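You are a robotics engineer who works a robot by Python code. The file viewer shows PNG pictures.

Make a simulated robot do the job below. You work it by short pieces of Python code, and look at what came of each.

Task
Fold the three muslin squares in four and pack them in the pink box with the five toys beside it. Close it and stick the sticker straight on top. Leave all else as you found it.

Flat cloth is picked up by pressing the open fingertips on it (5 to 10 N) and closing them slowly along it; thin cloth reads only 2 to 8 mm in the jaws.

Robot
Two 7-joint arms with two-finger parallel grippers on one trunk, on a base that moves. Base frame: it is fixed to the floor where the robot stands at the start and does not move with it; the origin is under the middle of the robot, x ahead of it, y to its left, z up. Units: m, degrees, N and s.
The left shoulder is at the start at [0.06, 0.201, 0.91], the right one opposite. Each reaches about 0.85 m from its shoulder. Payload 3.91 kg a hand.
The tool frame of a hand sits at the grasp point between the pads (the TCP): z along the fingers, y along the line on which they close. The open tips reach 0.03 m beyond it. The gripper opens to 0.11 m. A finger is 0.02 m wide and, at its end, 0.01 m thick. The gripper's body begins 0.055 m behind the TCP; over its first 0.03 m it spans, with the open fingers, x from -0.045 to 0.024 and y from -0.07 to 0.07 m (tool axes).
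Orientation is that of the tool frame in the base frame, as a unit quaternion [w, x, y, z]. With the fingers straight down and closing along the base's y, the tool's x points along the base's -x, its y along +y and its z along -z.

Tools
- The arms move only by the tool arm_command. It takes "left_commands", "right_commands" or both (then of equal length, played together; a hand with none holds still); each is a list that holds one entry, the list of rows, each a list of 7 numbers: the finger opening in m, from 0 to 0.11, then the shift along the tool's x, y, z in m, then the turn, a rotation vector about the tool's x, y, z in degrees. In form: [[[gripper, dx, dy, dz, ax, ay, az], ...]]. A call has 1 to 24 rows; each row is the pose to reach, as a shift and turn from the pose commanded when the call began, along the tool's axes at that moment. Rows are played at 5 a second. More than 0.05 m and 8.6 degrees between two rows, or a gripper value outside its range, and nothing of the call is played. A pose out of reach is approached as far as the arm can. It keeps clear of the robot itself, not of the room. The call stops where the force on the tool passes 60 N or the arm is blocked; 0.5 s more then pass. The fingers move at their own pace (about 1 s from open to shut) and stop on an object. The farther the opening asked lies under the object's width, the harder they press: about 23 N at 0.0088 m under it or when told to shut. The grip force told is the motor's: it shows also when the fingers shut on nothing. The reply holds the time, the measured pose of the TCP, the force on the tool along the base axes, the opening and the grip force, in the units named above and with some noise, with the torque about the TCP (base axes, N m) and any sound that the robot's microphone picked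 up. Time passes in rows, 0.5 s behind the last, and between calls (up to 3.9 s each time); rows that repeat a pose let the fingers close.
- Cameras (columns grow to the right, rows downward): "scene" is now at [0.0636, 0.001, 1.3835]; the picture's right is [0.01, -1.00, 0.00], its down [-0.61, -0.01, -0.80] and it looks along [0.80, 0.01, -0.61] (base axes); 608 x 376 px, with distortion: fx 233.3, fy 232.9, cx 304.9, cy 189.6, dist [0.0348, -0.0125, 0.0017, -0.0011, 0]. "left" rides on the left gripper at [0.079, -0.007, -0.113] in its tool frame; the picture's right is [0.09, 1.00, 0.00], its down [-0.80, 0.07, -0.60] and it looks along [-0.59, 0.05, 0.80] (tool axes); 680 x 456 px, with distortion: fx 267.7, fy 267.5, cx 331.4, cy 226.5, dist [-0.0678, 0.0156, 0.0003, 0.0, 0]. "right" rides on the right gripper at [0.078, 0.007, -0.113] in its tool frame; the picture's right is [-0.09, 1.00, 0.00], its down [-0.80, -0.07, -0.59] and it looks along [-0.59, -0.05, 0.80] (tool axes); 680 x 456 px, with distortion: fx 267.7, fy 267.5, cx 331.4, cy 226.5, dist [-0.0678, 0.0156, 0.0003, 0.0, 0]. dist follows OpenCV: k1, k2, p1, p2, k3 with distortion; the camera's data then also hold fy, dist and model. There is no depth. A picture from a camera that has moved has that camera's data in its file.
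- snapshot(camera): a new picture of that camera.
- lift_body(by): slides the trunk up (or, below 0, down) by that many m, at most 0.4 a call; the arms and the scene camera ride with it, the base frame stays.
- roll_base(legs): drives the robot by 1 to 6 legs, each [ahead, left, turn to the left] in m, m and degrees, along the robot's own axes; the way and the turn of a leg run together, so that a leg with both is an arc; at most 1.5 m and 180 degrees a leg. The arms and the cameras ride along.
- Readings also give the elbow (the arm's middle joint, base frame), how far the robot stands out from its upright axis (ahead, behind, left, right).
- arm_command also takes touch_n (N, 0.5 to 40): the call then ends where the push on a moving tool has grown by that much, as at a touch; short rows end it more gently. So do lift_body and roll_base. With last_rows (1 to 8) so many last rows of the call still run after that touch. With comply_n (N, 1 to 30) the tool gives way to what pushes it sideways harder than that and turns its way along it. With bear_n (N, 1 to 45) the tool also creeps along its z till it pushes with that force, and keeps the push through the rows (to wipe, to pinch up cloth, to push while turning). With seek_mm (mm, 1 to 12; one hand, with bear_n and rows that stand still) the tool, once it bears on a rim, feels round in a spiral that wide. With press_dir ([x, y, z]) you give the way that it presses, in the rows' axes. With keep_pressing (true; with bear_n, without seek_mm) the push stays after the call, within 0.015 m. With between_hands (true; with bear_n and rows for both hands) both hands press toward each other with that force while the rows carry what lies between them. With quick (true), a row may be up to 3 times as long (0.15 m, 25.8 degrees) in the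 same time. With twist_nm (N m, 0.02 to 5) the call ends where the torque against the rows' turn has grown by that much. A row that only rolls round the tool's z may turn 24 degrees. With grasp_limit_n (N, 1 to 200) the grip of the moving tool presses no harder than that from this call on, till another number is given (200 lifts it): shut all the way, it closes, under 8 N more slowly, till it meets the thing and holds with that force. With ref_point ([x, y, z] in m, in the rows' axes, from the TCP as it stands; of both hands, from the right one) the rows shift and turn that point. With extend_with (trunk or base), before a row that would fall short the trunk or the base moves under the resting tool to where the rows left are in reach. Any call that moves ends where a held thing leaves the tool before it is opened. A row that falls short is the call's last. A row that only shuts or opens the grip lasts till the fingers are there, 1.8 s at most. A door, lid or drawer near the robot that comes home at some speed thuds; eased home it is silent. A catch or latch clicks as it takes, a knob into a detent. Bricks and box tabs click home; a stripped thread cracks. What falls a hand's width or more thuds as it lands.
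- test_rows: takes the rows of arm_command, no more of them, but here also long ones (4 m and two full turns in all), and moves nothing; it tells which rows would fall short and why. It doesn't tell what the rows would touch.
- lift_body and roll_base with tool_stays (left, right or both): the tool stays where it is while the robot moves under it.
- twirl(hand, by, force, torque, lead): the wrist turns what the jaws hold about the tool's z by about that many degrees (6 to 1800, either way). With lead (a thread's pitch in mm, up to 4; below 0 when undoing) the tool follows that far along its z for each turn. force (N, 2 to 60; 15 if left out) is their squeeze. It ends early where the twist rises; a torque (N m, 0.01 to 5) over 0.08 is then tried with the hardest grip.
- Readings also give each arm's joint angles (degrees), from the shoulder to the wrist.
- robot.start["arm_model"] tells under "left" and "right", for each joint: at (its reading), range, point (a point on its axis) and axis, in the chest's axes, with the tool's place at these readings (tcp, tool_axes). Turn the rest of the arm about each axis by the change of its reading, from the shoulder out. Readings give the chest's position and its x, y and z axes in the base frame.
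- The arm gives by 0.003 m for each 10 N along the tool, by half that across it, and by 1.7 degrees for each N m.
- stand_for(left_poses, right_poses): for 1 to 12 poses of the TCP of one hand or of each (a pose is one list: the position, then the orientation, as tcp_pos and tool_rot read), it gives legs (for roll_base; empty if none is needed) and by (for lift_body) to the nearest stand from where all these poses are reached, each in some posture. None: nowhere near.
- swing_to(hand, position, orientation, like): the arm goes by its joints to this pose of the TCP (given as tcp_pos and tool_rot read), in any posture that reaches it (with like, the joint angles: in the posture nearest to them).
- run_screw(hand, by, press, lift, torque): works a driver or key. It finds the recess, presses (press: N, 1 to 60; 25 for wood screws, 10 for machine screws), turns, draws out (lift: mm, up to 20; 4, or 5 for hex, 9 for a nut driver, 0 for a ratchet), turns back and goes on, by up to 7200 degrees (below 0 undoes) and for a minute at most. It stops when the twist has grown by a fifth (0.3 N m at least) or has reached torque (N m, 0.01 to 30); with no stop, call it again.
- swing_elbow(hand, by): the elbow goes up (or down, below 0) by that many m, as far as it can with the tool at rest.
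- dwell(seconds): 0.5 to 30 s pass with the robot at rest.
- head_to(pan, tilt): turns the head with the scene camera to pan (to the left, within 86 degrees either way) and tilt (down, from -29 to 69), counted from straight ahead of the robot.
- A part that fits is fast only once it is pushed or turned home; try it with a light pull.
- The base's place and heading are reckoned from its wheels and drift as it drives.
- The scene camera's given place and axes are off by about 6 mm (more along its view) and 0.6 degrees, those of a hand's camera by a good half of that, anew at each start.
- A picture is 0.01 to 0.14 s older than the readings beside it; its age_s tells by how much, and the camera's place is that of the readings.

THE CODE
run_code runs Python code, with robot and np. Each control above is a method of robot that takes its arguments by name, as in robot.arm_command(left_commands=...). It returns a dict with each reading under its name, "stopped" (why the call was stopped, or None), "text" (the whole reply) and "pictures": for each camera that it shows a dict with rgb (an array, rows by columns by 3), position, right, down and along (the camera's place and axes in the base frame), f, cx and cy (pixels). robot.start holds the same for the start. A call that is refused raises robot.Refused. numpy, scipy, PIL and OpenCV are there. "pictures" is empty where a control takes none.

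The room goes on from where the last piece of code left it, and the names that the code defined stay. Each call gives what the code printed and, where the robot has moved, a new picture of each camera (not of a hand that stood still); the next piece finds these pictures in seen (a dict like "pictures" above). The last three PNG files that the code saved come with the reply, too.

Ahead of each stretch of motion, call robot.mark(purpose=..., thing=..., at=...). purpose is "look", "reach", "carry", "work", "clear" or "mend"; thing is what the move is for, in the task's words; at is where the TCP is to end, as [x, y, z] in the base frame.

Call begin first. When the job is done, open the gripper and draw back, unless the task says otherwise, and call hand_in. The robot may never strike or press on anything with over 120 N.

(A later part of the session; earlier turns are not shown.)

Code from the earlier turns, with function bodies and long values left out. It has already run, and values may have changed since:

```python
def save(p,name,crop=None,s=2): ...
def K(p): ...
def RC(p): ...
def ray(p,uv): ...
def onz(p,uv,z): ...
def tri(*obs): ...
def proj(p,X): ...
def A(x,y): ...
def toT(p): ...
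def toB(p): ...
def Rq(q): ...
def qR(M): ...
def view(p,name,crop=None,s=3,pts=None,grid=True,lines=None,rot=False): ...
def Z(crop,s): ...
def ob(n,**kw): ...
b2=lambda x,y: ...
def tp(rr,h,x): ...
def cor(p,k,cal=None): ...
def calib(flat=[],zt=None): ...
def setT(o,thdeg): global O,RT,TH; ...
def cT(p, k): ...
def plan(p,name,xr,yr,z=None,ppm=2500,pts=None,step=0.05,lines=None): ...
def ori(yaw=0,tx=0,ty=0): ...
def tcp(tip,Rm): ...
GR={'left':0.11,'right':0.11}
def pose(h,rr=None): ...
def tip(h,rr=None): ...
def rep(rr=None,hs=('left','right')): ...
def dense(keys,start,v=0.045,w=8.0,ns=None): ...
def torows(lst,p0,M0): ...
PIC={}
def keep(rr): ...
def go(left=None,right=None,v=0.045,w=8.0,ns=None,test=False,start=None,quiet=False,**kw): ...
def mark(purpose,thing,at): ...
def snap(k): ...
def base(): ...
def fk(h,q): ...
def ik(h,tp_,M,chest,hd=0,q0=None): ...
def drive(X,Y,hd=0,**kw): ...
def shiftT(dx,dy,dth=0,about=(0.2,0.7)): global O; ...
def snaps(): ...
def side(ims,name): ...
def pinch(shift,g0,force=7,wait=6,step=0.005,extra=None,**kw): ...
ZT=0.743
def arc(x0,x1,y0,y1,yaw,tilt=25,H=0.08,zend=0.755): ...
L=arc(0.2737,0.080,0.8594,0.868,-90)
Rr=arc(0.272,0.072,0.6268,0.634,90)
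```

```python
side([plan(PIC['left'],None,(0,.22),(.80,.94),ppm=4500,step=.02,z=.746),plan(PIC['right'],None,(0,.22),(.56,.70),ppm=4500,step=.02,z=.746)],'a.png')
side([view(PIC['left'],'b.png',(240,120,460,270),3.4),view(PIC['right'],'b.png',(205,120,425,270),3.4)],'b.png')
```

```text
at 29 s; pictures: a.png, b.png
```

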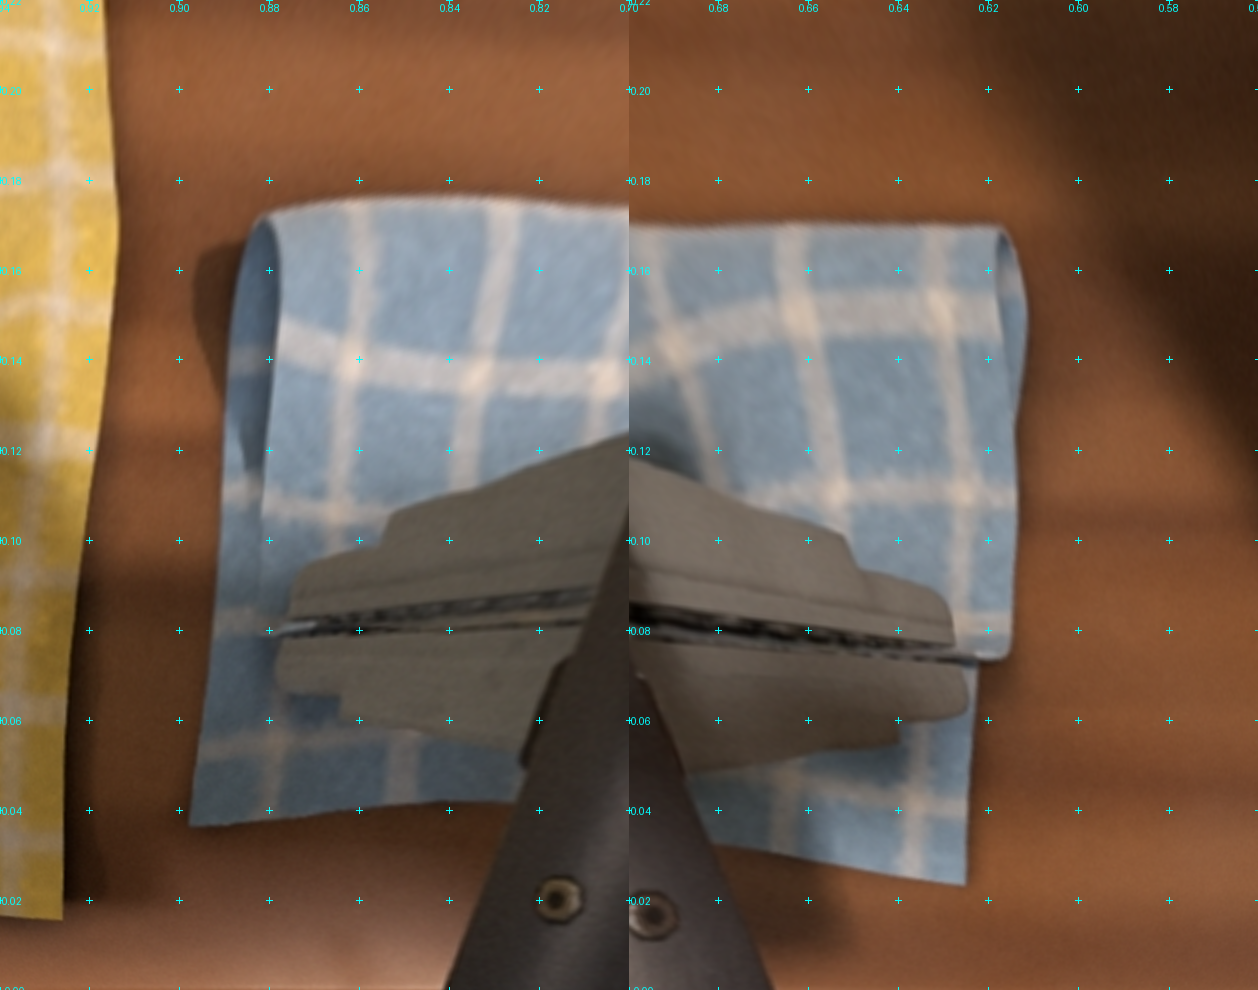

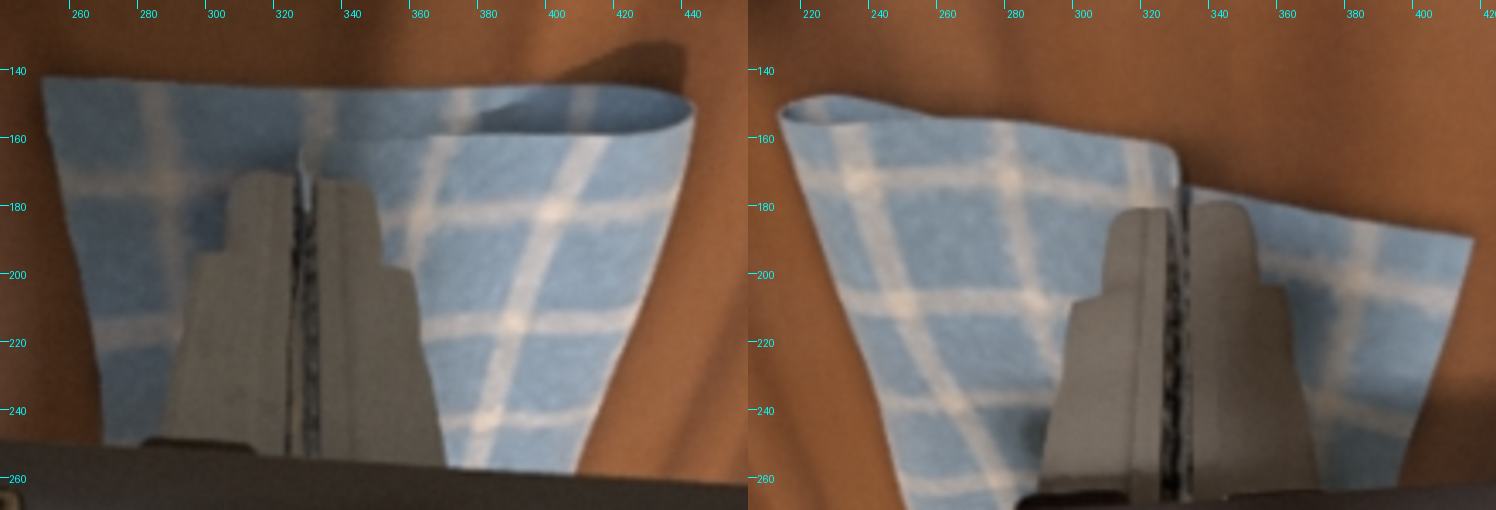

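```python
def rel(x,y,yaw,t=25):
    return [((x,y,0.752),ori(yaw,t),0),((x-0.002,y,0.760),ori(yaw,t),0.022),((x-0.003,y,0.762),ori(yaw,t),0.026),((x-0.028,y,0.79),ori(yaw,t),0.03),((x-0.02,y,0.85),ori(yaw,t-8),0.045)]
mark("clear","blue muslin square, first fold",(0.04,0.76,0.88))
go(rel(0.078,0.879,-90),rel(0.063,0.643,90),v=0.025,ns=[2,2,2,3,0])
snaps()
side([plan(PIC['left'],None,(0,.22),(.76,.94),ppm=4000,step=.02,z=.746),plan(PIC['right'],None,(0,.22),(.58,.76),ppm=4000,step=.02,z=.746)],'a.png')
```

```text
left tip [0.0581 0.8793 0.8497] z [ 0.29 -0.   -0.96] y [0.96 0.   0.29] F [ 0.1  0.  -0.3] w 0.0454 gf 0.0 elb [-0.09  1.01  1.35] q [-10  33   5 132 -86  25   4]
right tip [0.0428 0.6423 0.8501] z [ 0.29  0.   -0.96] y [-0.96  0.   -0.29] F [-0.5 -0.1  0.1] w 0.0449 gf 0.1 elb [-0.12  0.6   1.37] q [-46  39 -28 132 -63   8  -6]
t 32.4 stopped None ["left joints allow a turn about the tool's z of: [170.0, -320.0]", "right joints allow a turn about the tool's z of: [310.0, -180.0]"]
at 32 s; pictures: scene, right, left, a.png
```

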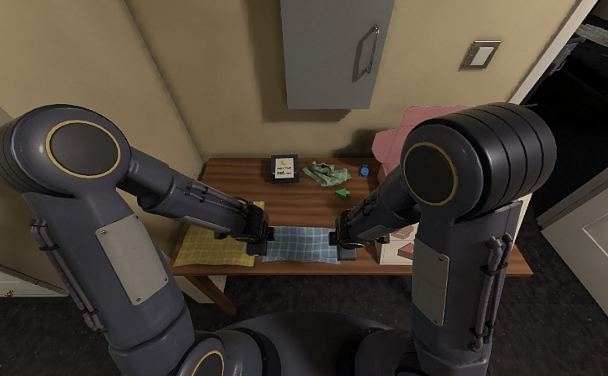

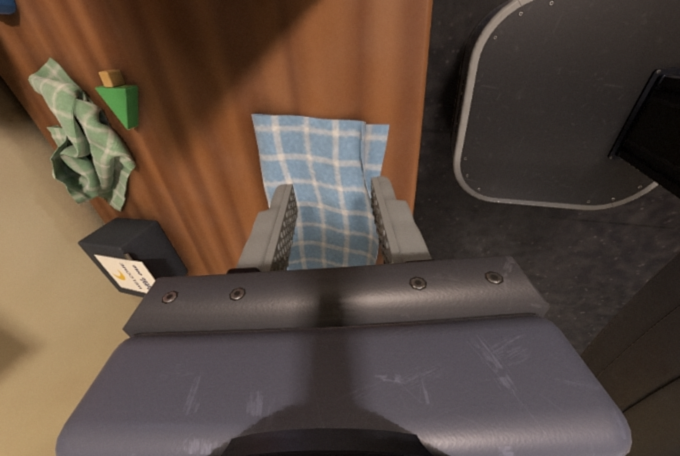

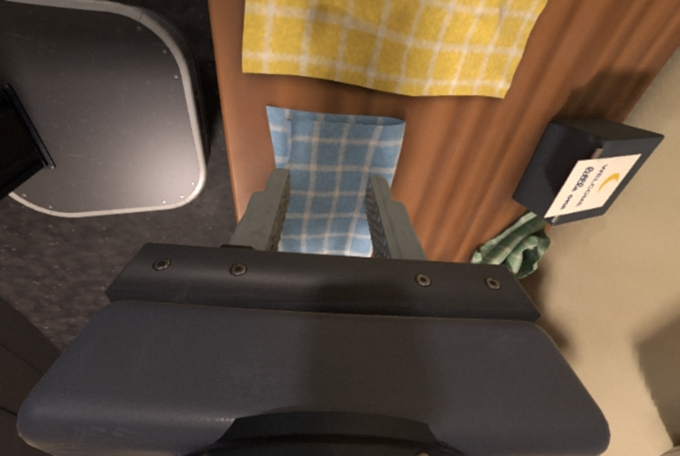

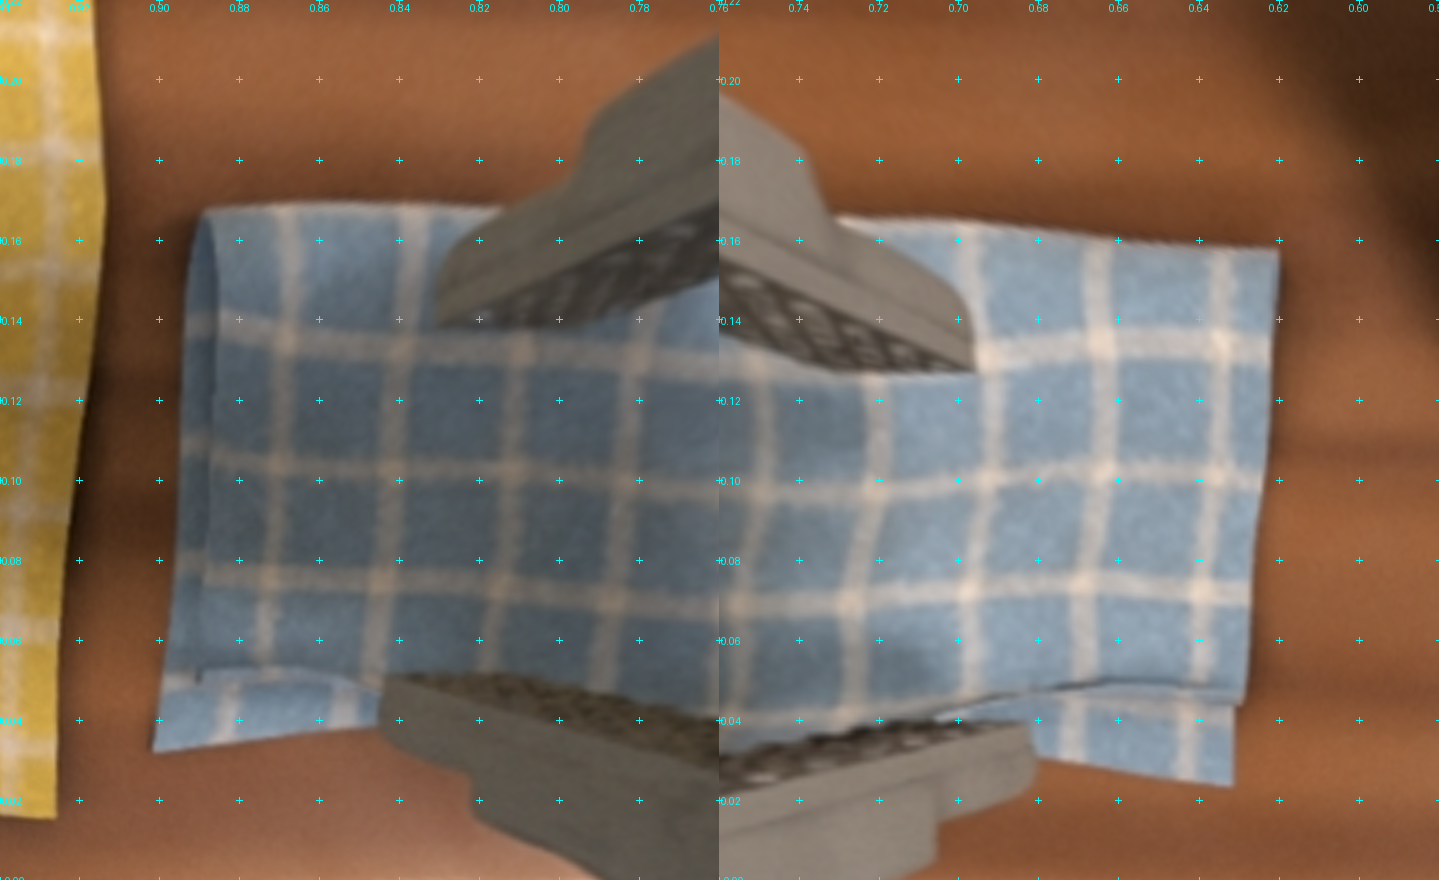

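```python
snaps()
side([view(PIC['left'],'b.png',(250,90,330,200),8),view(PIC['right'],'b.png',(320,100,400,210),8)],'b.png')
plan(PIC['scene'],'a.png',(-.02,.22),(.55,.95),ppm=3000,step=.02);
```

```text
at 32 s; pictures: b.png, a.png
```

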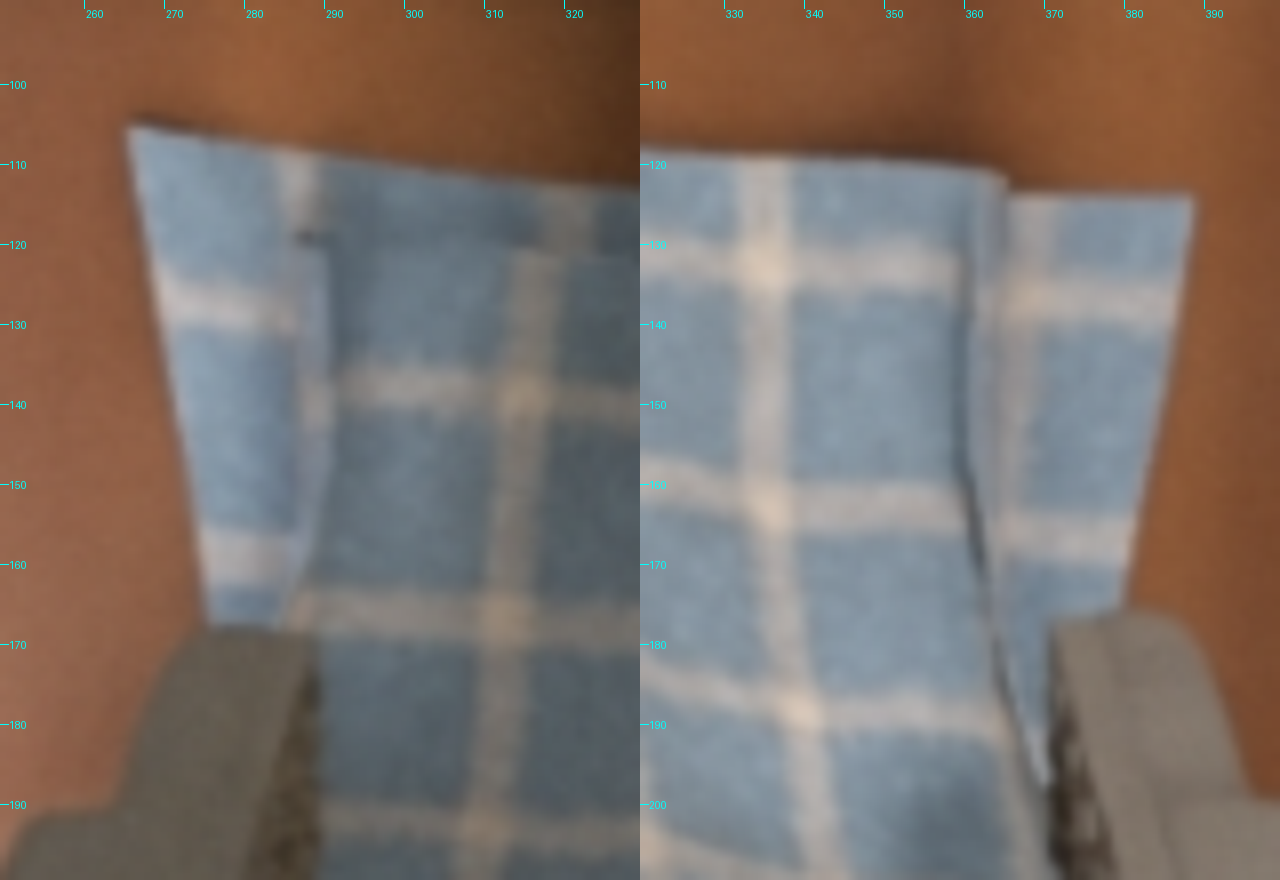

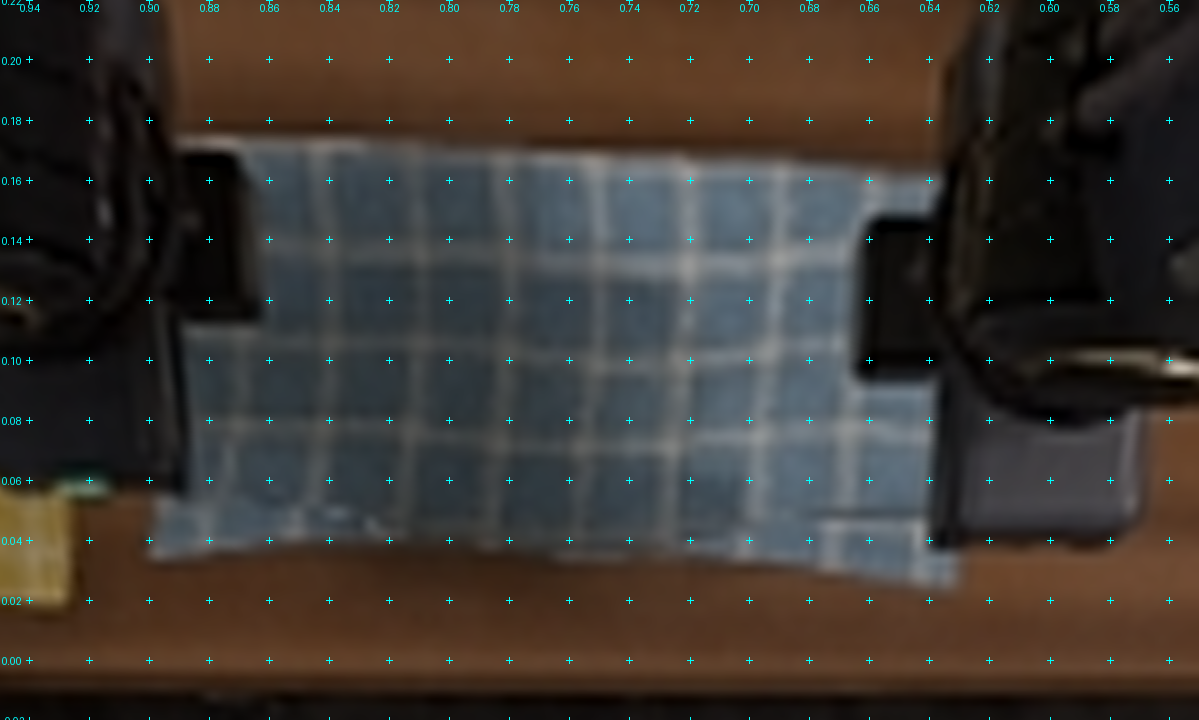

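```python
L=[((0.10,0.96,0.90),ori(-50),0.045),((0.15,1.04,0.93),ori(-10),0.045),((0.15,1.05,0.93),ori(0),0.045)]
Rr=[((0.08,0.645,0.83),ori(45,4,1),0.045),((0.091,0.642,0.78),ori(-2,0,3),0.045),((0.091,0.642,0.753),ori(-2,0,3),0.045)]
go(L,Rr,test=True)
mark("reach","blue muslin square, right end",(0.091,0.64,0.783))
go(L,Rr,ns=[0,0,3])
snaps()
plan(PIC['right'],'a.png',(0,.18),(.56,.76),ppm=4500,step=.02,z=.745);
```

```text
14 rows: every row is in reach
left tip [0.1496 1.0506 0.9302] z [ 0. -0. -1.] y [ 0.  1. -0.] F [ 0.   0.  -0.3] w 0.0454 gf 0.1 elb [-0.11  1.08  1.34] q [ 11  28   2  95 -25  56   6]
right tip [0.0904 0.6424 0.7524] z [-0.01  0.05 -1.  ] y [0.03 1.   0.05] F [0.  0.  0.2] w 0.0449 gf 0.1 elb [-0.01  0.57  1.28] q [-21  57 -15 108 -12  20  25]
t 36.3 stopped None ["left joints allow a turn about the tool's z of: [200.0, -230.0]", "right joints allow a turn about the tool's z of: [210.0, -240.0]"]
at 36 s; pictures: scene, right, left, a.png
```

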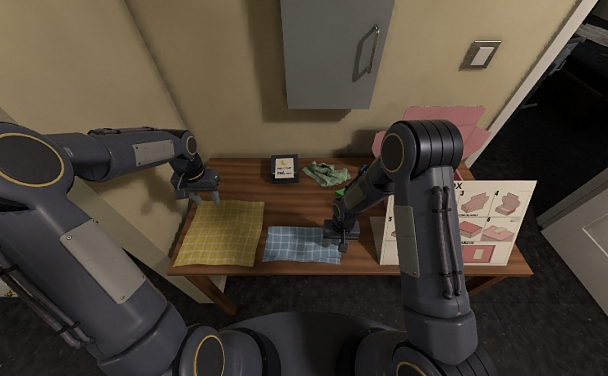

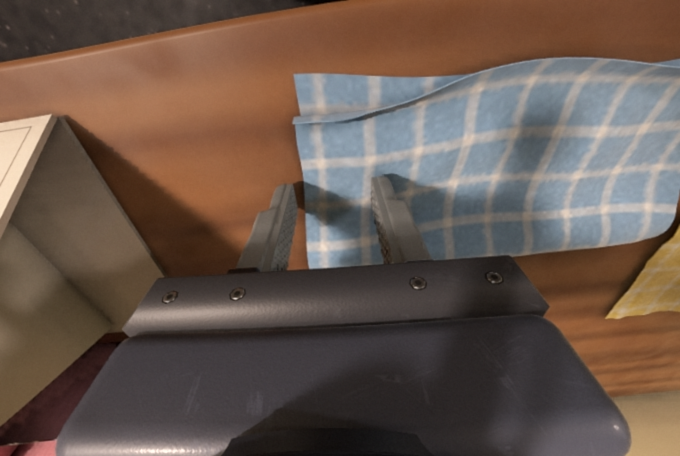

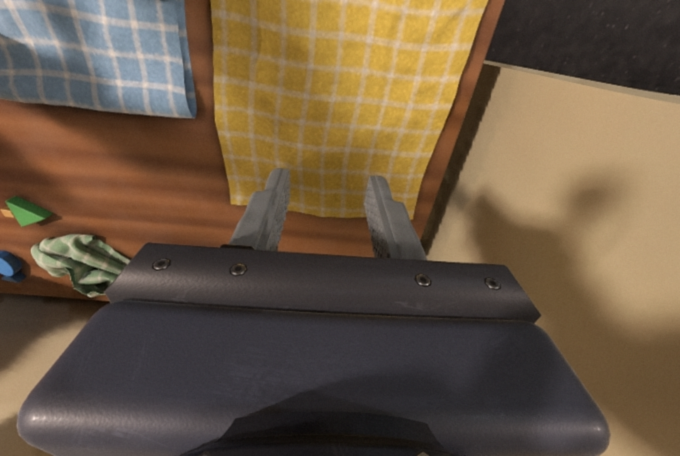

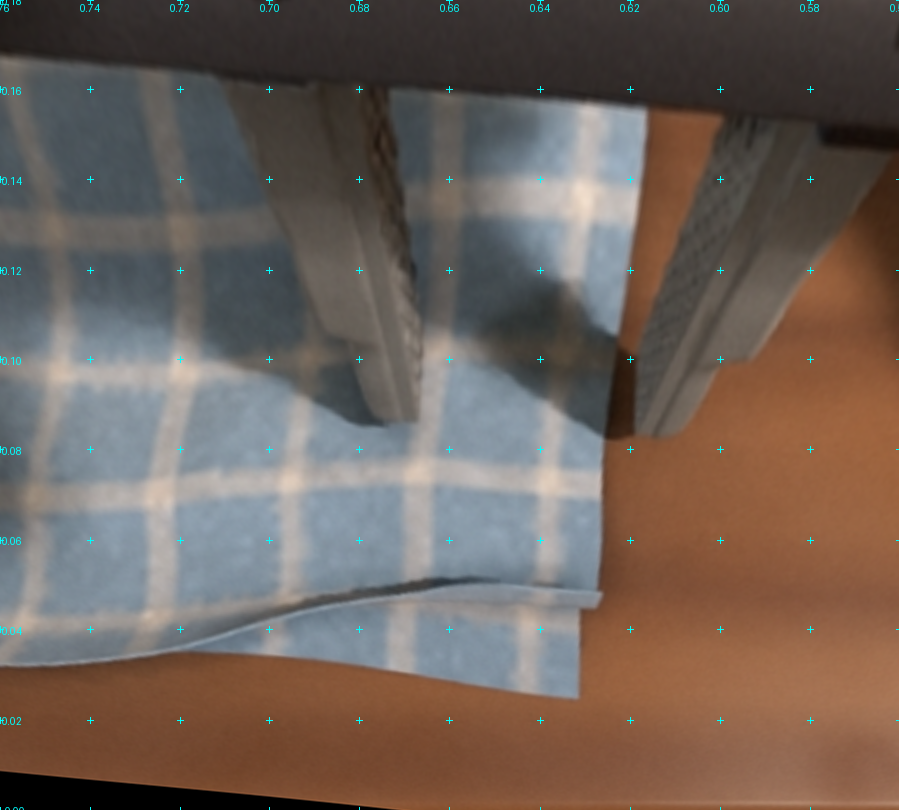

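```python
mark("work","blue muslin square, pinch the right end",(0.093,0.663,0.773))
pinch({'right':(0.003,0.0,-0.003)},0.045,force=8,extra={'right':(0.001,0.021,0)})
snaps()
view(PIC['right'],'b.png',(230,50,450,280),4);
```

```text
right tip [0.0951 0.6633 0.7414] z [ 0.    0.05 -1.  ] y [0.03 1.   0.05] F [-0.4 -1.9  7.7] w 0.006 gf 4.3 elb [-0.    0.59  1.27] q [-23  60 -15 106 -11  20  27]
t 39.9 stopped None ["right joints allow a turn about the tool's z of: [210.0, -240.0]"]
at 40 s; pictures: scene, right, b.png
```

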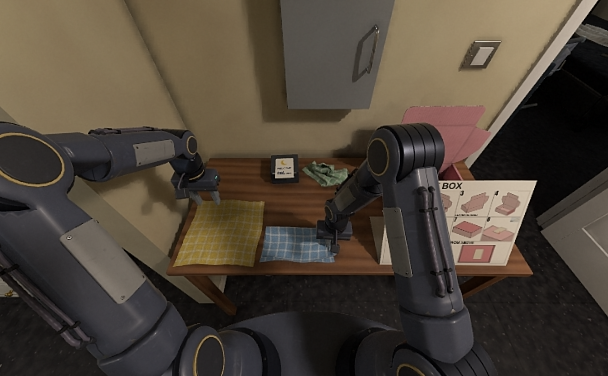

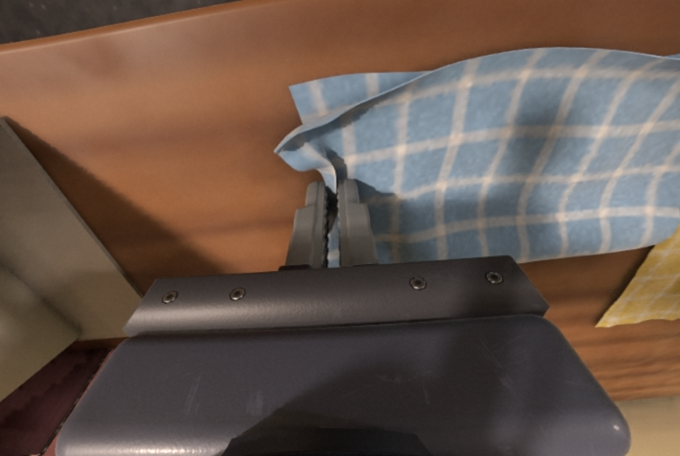

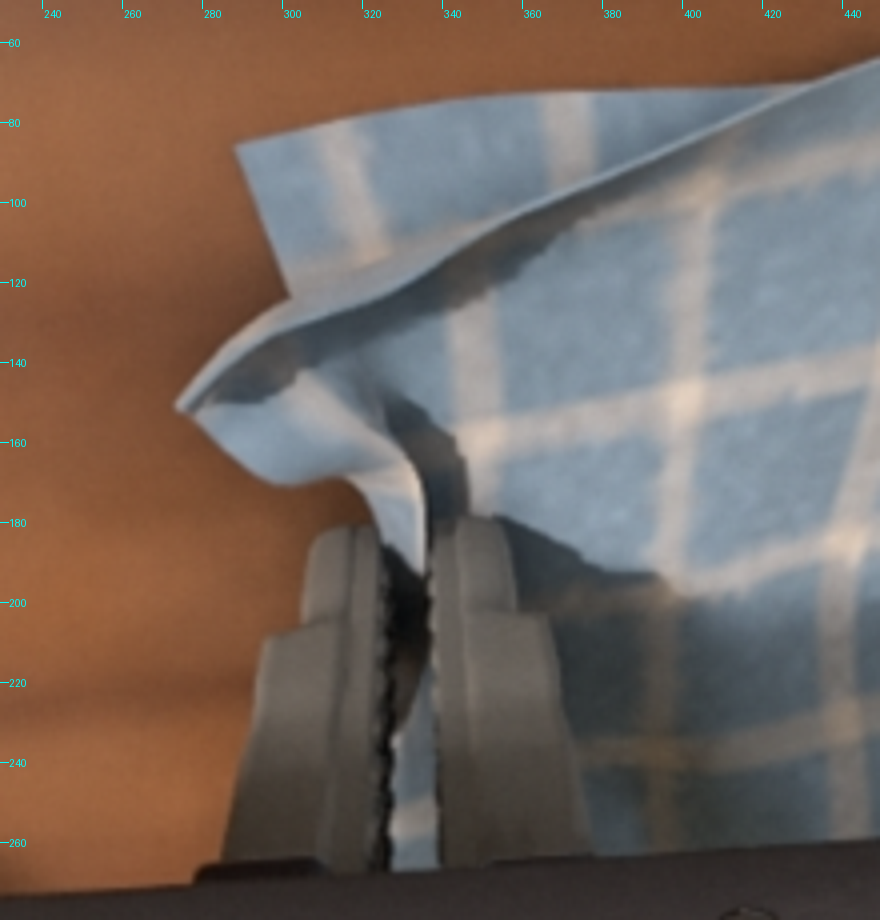

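```python
mark("work","blue muslin square, second fold",(0.10,0.866,0.785))
Rr=[((0.0955,0.675,0.765),ori(-2,0,1),0),((0.097,0.71,0.805),ori(-2,0,-4),0),((0.099,0.755,0.828),ori(-2,0,-10),0)]
go(right=Rr,v=0.02)
snaps()
view(PIC['scene'],'b.png',(250,190,370,290),8);
```

```text
right tip [0.0986 0.7559 0.8259] z [-0.01 -0.17 -0.98] y [ 0.04  0.98 -0.17] F [-0.2 -0.2  0. ] w 0.0022 gf 23.0 elb [-0.07  0.69  1.3 ] q [-47  61 -21  93  -9  46  43]
t 42.0 stopped None ["right joints allow a turn about the tool's z of: [170.0, -250.0]"]
at 42 s; pictures: scene, right, b.png
```

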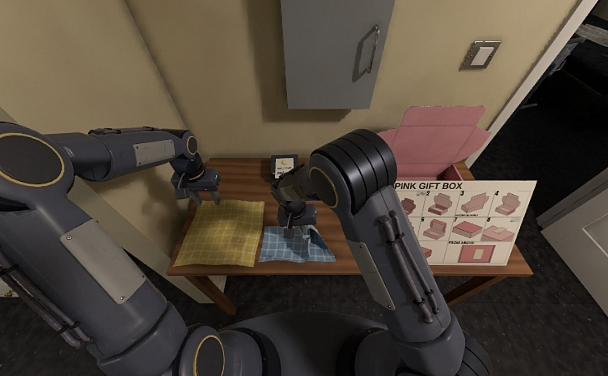

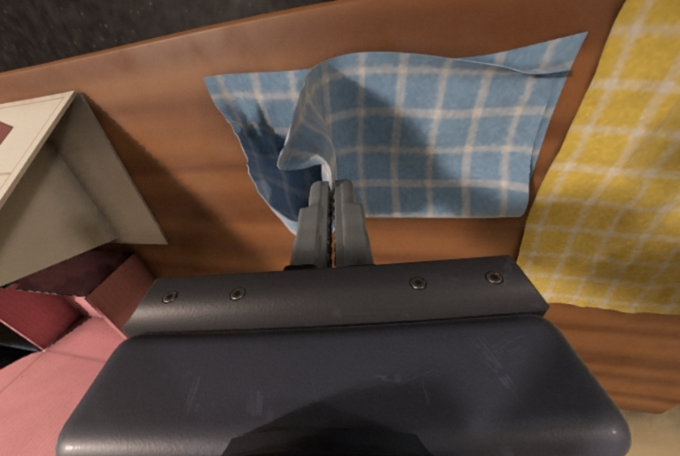

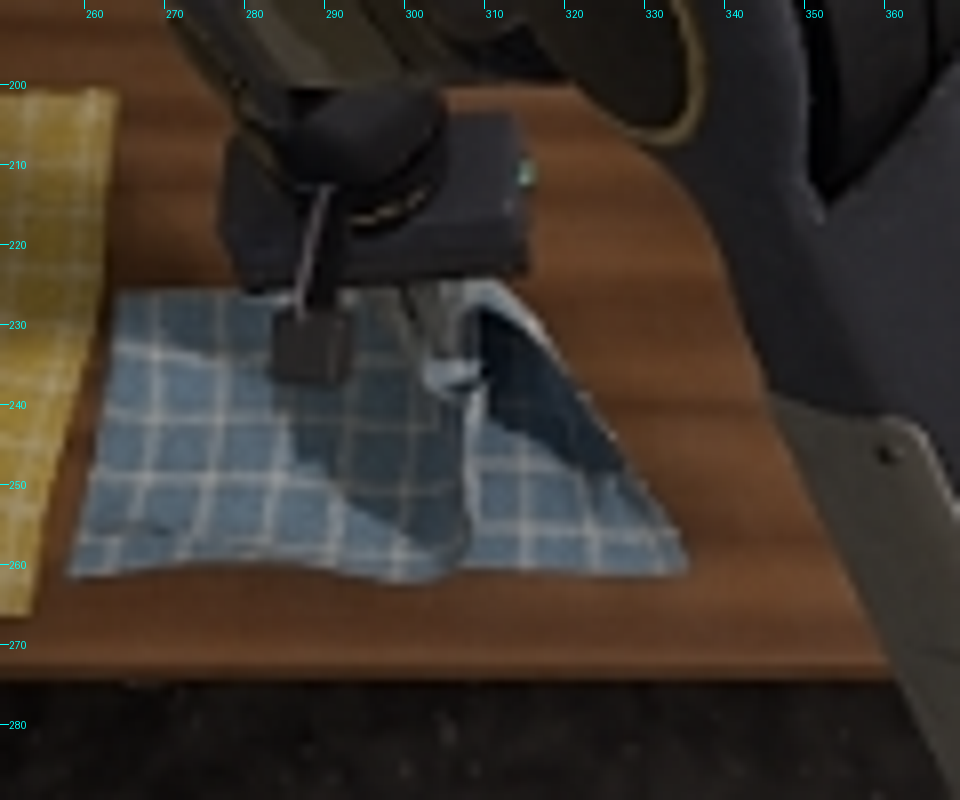

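```python
mark("mend","blue muslin square, lay the top layer back",(0.093,0.645,0.82))
M=ori(-2,0,2)
Rr=[((0.097,0.705,0.795),ori(-2,0,-4),0),((0.0945,0.668,0.763),ori(-2,0,0),0),((0.094,0.659,0.751),M,0),((0.094,0.657,0.754),M,0.022),((0.094,0.655,0.755),M,0.026),((0.094,0.622,0.762),M,0.03),((0.094,0.635,0.80),ori(-2),0.042)]
go(right=Rr,v=0.02,ns=[0,0,2,2,2,3,3])
snaps()
plan(PIC['right'],'a.png',(0,.2),(.56,.92),ppm=4000,step=.02,z=.745);
```

```text
right tip [0.0943 0.6351 0.7997] z [ 0.  0. -1.] y [0.03 1.   0.  ] F [-0.   0.4  0.2] w 0.042 gf 0.0 elb [-0.04  0.57  1.31] q [-26  50 -18 109 -12  27  26]
t 46.3 stopped None ["right joints allow a turn about the tool's z of: [210.0, -240.0]"]
at 46 s; pictures: scene, right, a.png
```

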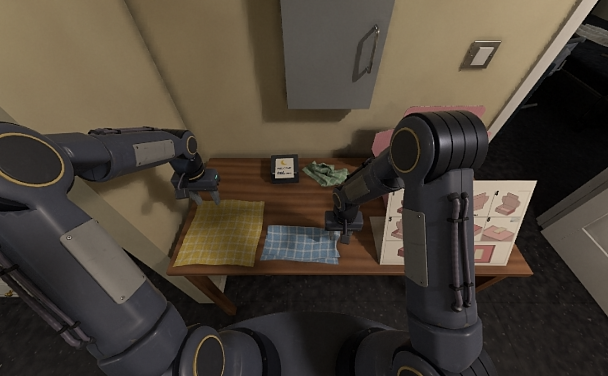

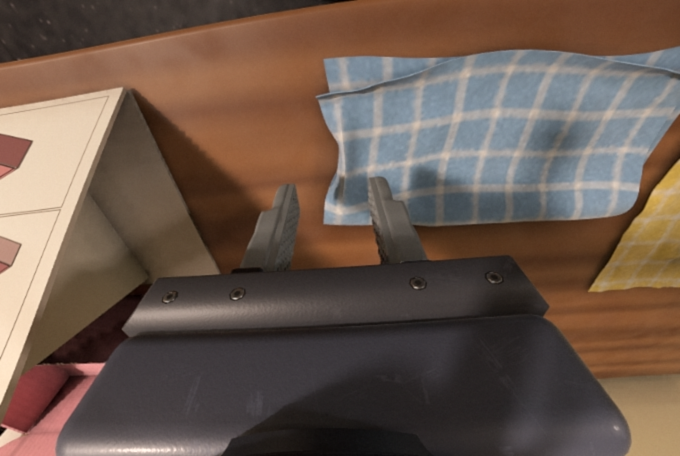

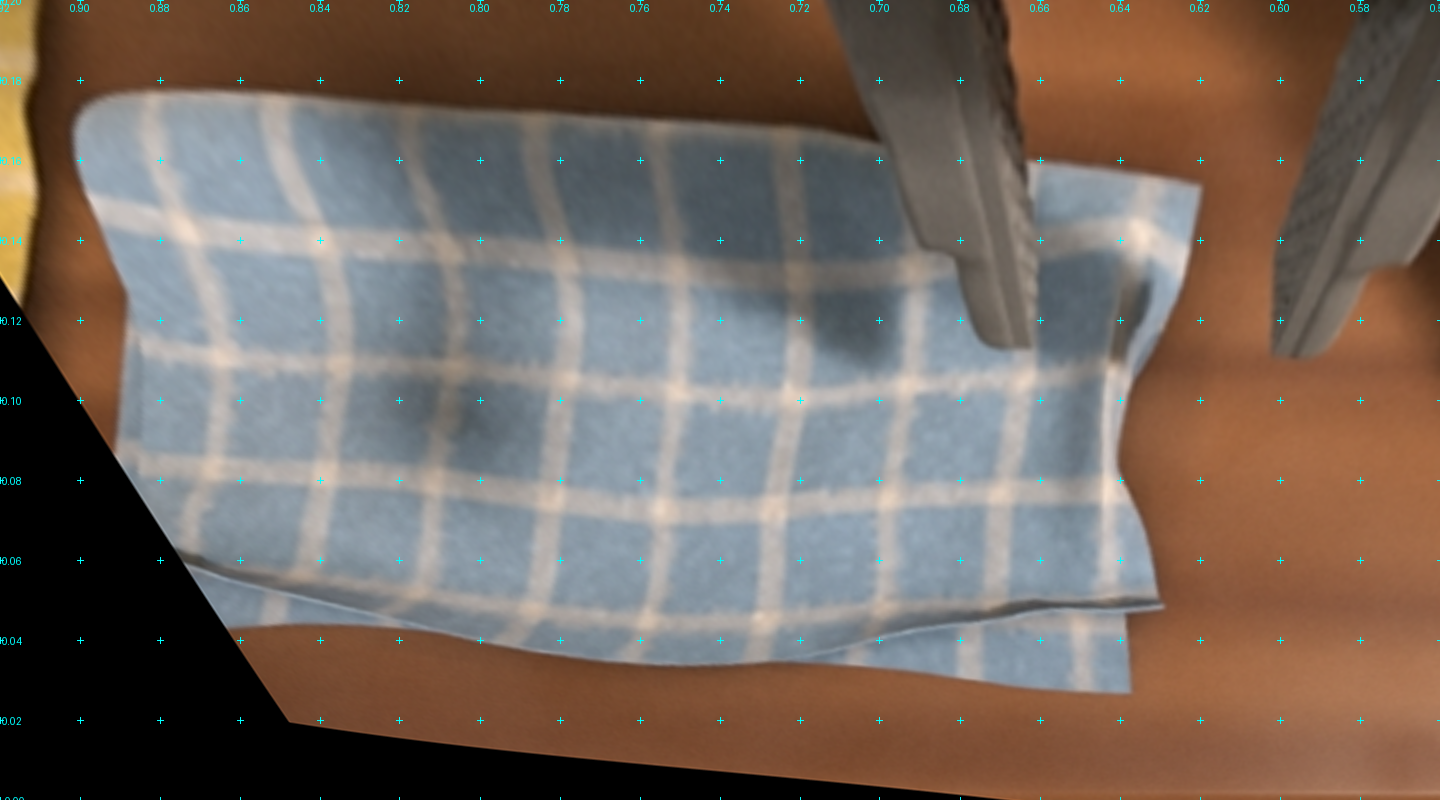

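```python
mark("work","blue muslin square, pinch the right end",(0.092,0.673,0.773))
M=ori(-2)
go(right=[((0.092,0.673,0.77),M,0.038),((0.092,0.673,0.752),M,0.038)],v=0.025,ns=[0,2],quiet=True)
pinch({'right':(0,0,-0.003)},0.038,force=8,step=0.004)
snaps()
view(PIC['right'],'b.png',(230,50,450,280),4);
```

```text
right tip [0.0931 0.6733 0.7418] z [ 0.01 -0.   -1.  ] y [ 0.04  1.   -0.  ] F [ 1.  -0.   6.6] w 0.0026 gf 23.0 elb [-0.01  0.62  1.27] q [-28  62 -18 105 -10  21  30]
t 53.0 stopped None ["right joints allow a turn about the tool's z of: [200.0, -250.0]"]
at 53 s; pictures: scene, right, b.png
```

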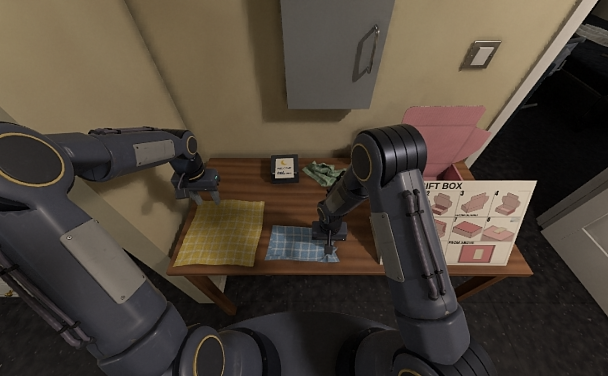

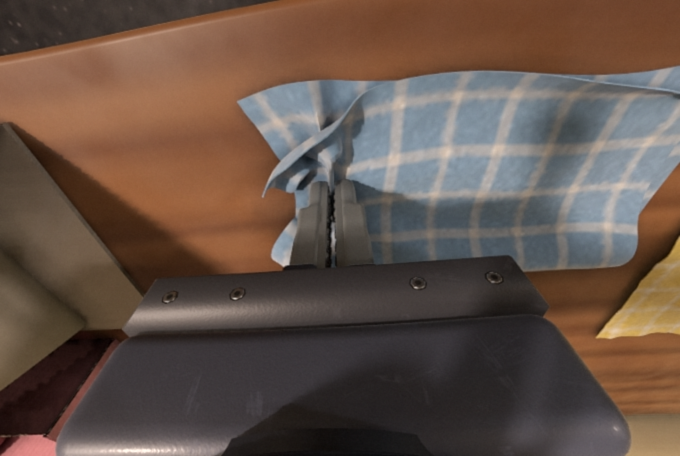

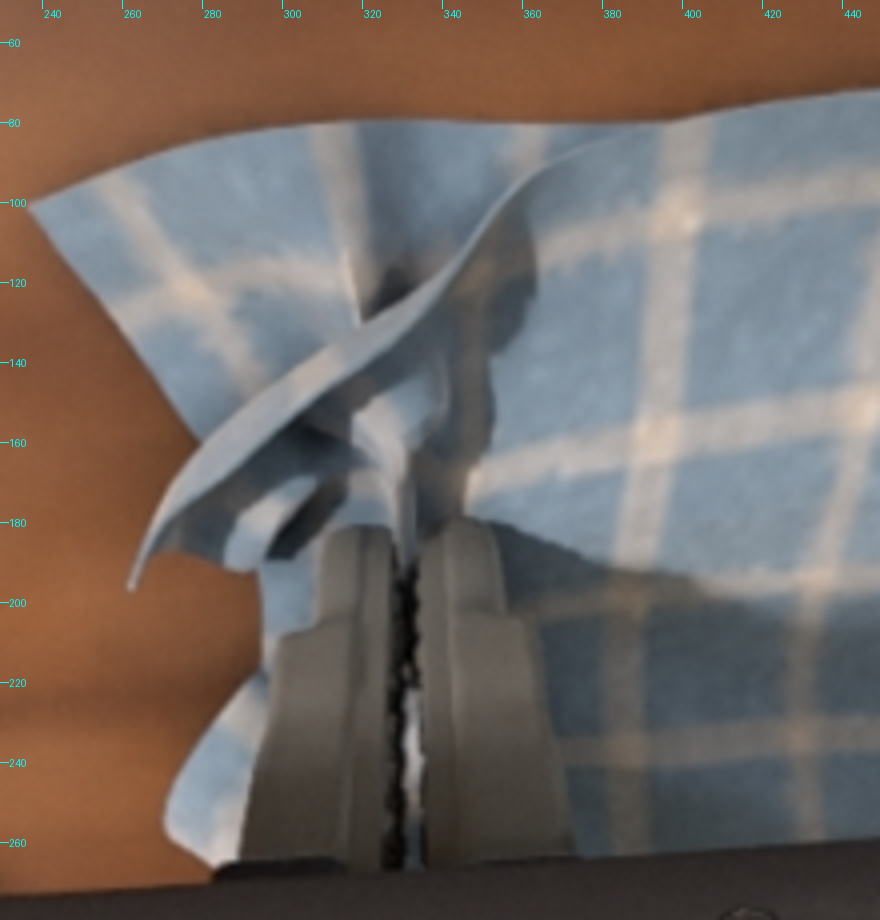

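```python
mark("work","blue muslin square, second fold",(0.10,0.72,0.785))
M=ori(-2)
go(right=[((0.095,0.678,0.79),M,0),((0.10,0.68,0.90),M,0),((0.105,0.67,0.975),M,0)],v=0.025)
snaps()
view(PIC['scene'],'b.png',(250,160,370,290),7);
```

```text
right tip [0.1053 0.6691 0.9726] z [-0. -0. -1.] y [ 0.03  1.   -0.  ] F [-0.2  0.2  0. ] w 0.0026 gf 22.9 elb [-0.13  0.55  1.38] q [-38  32 -18 100 -11  58  29]
t 55.6 stopped None ["right joints allow a turn about the tool's z of: [200.0, -240.0]"]
at 57 s; pictures: scene, right, b.png
```

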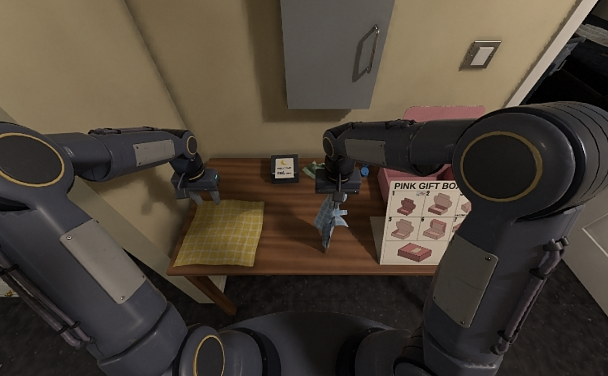

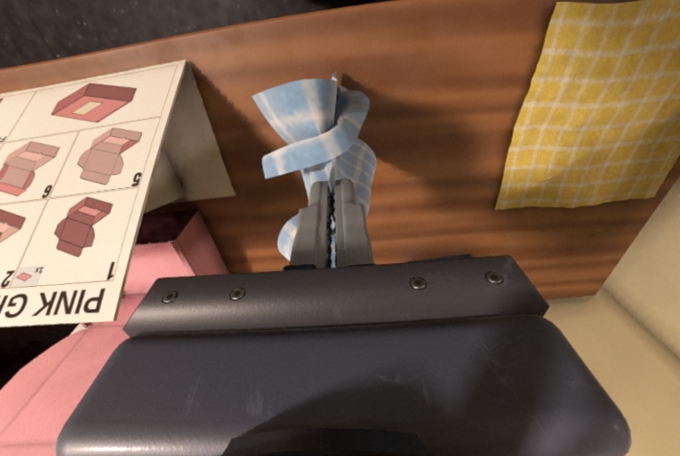

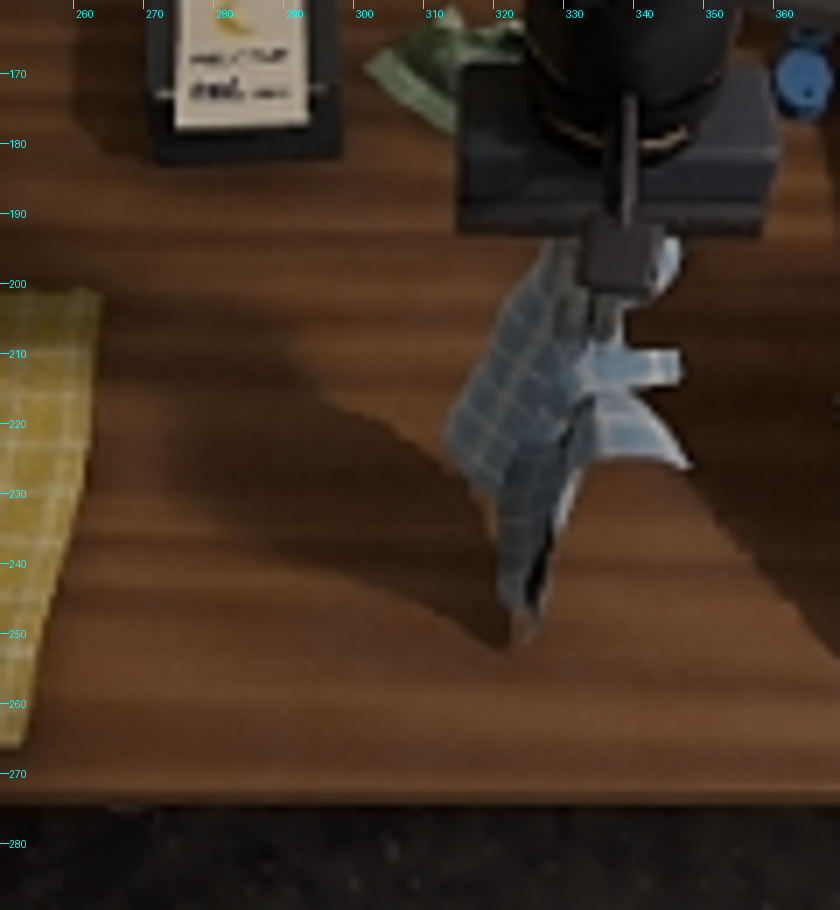

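```python
M=ori(-6)
go(right=[((0.105,0.672,0.952),M,0),((0.105,0.715,0.932),M,0),((0.105,0.765,0.887),M,0),((0.105,0.815,0.835),M,0),((0.105,0.838,0.806),M,0)],v=0.02)
snaps()
view(PIC['scene'],'b.png',(250,180,370,290),7);
```

```text
right tip [0.1045 0.8389 0.8054] z [-0.  0. -1.] y [0.11 0.99 0.  ] F [-0.2  0.1  0.1] w 0.0026 gf 23.2 elb [-0.05  0.7   1.27] q [-45  66 -14  85  -4  42  47]
t 60.6 stopped None ["right joints allow a turn about the tool's z of: [170.0, -260.0]"]
at 61 s; pictures: scene, right, b.png
```

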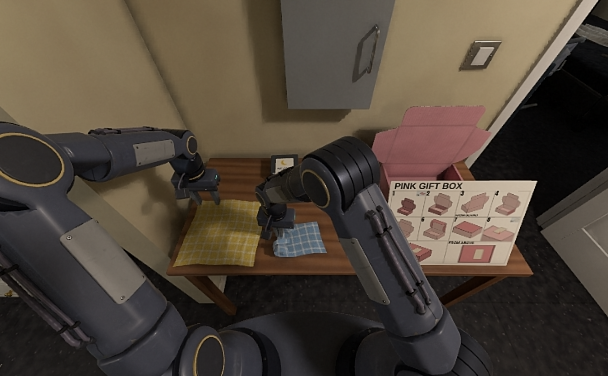

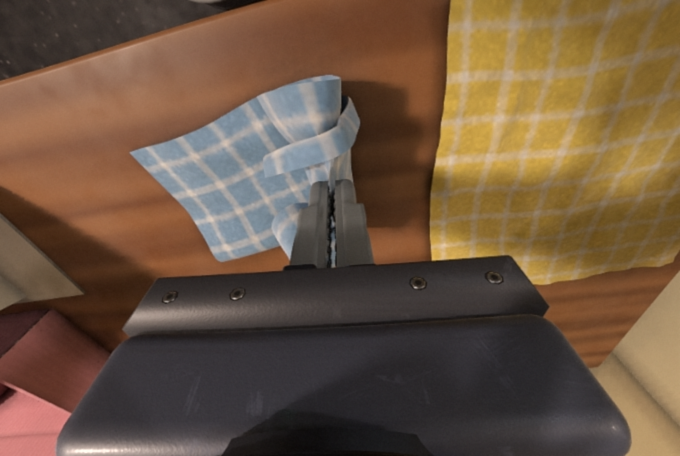

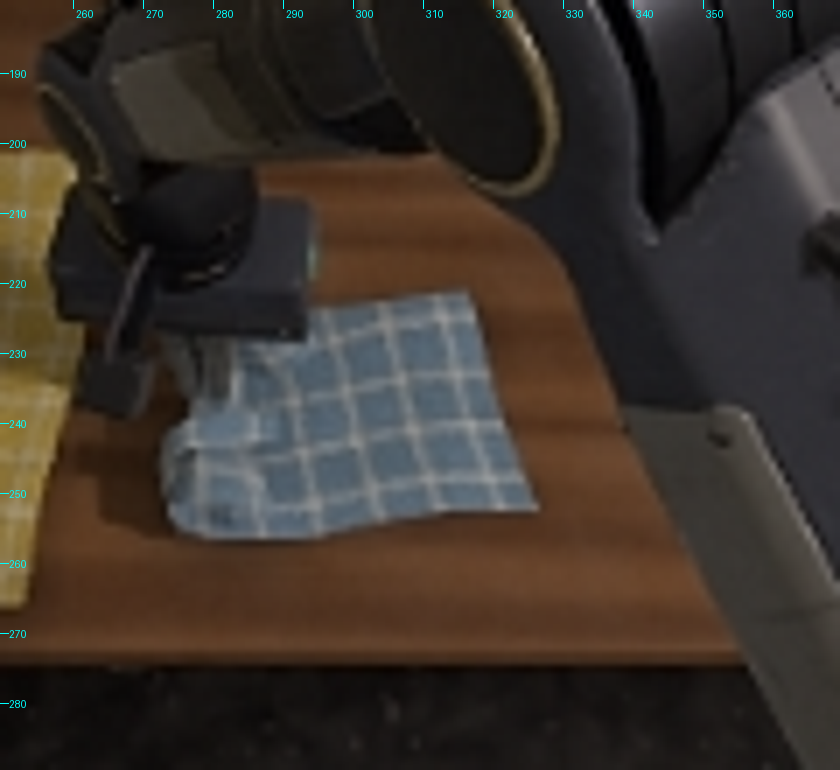

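```python
side([plan(PIC['right'],None,(0,.24),(.64,.90),ppm=3000,step=.02,z=.746),plan(PIC['scene'],None,(0,.24),(.64,.90),ppm=3000,step=.02,z=.746)],'a.png')
```

```text
at 61 s; pictures: a.png
```

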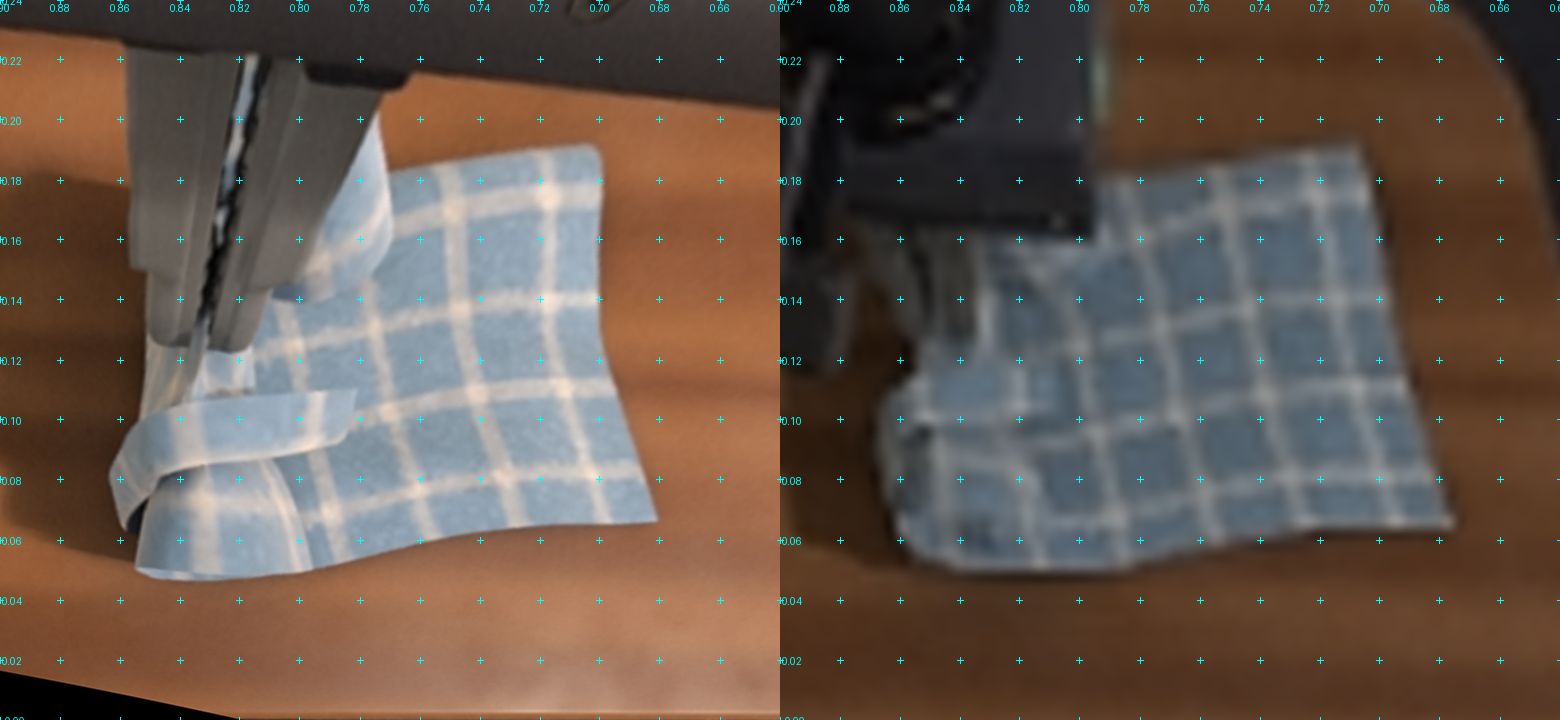

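```python
go(right=[((0.108,0.815,0.80),ori(0),0),((0.113,0.785,0.777),ori(6),0),((0.118,0.759,0.754),ori(9),0)],v=0.018)
snaps()
side([plan(PIC['right'],None,(0,.24),(.64,.90),ppm=3000,step=.02,z=.748),plan(PIC['scene'],None,(0,.24),(.64,.90),ppm=3000,step=.02,z=.748)],'a.png')
```

```text
right tip [0.1183 0.7591 0.7541] z [ 0. -0. -1.] y [-0.16  0.99 -0.  ] F [-0.2  0.3  0.2] w 0.0026 gf 23.1 elb [-0.01  0.66  1.25] q [-34  66 -12  92 -12  32  29]
t 62.4 stopped None ["right joints allow a turn about the tool's z of: [200.0, -240.0]"]
at 62 s; pictures: scene, right, a.png
```

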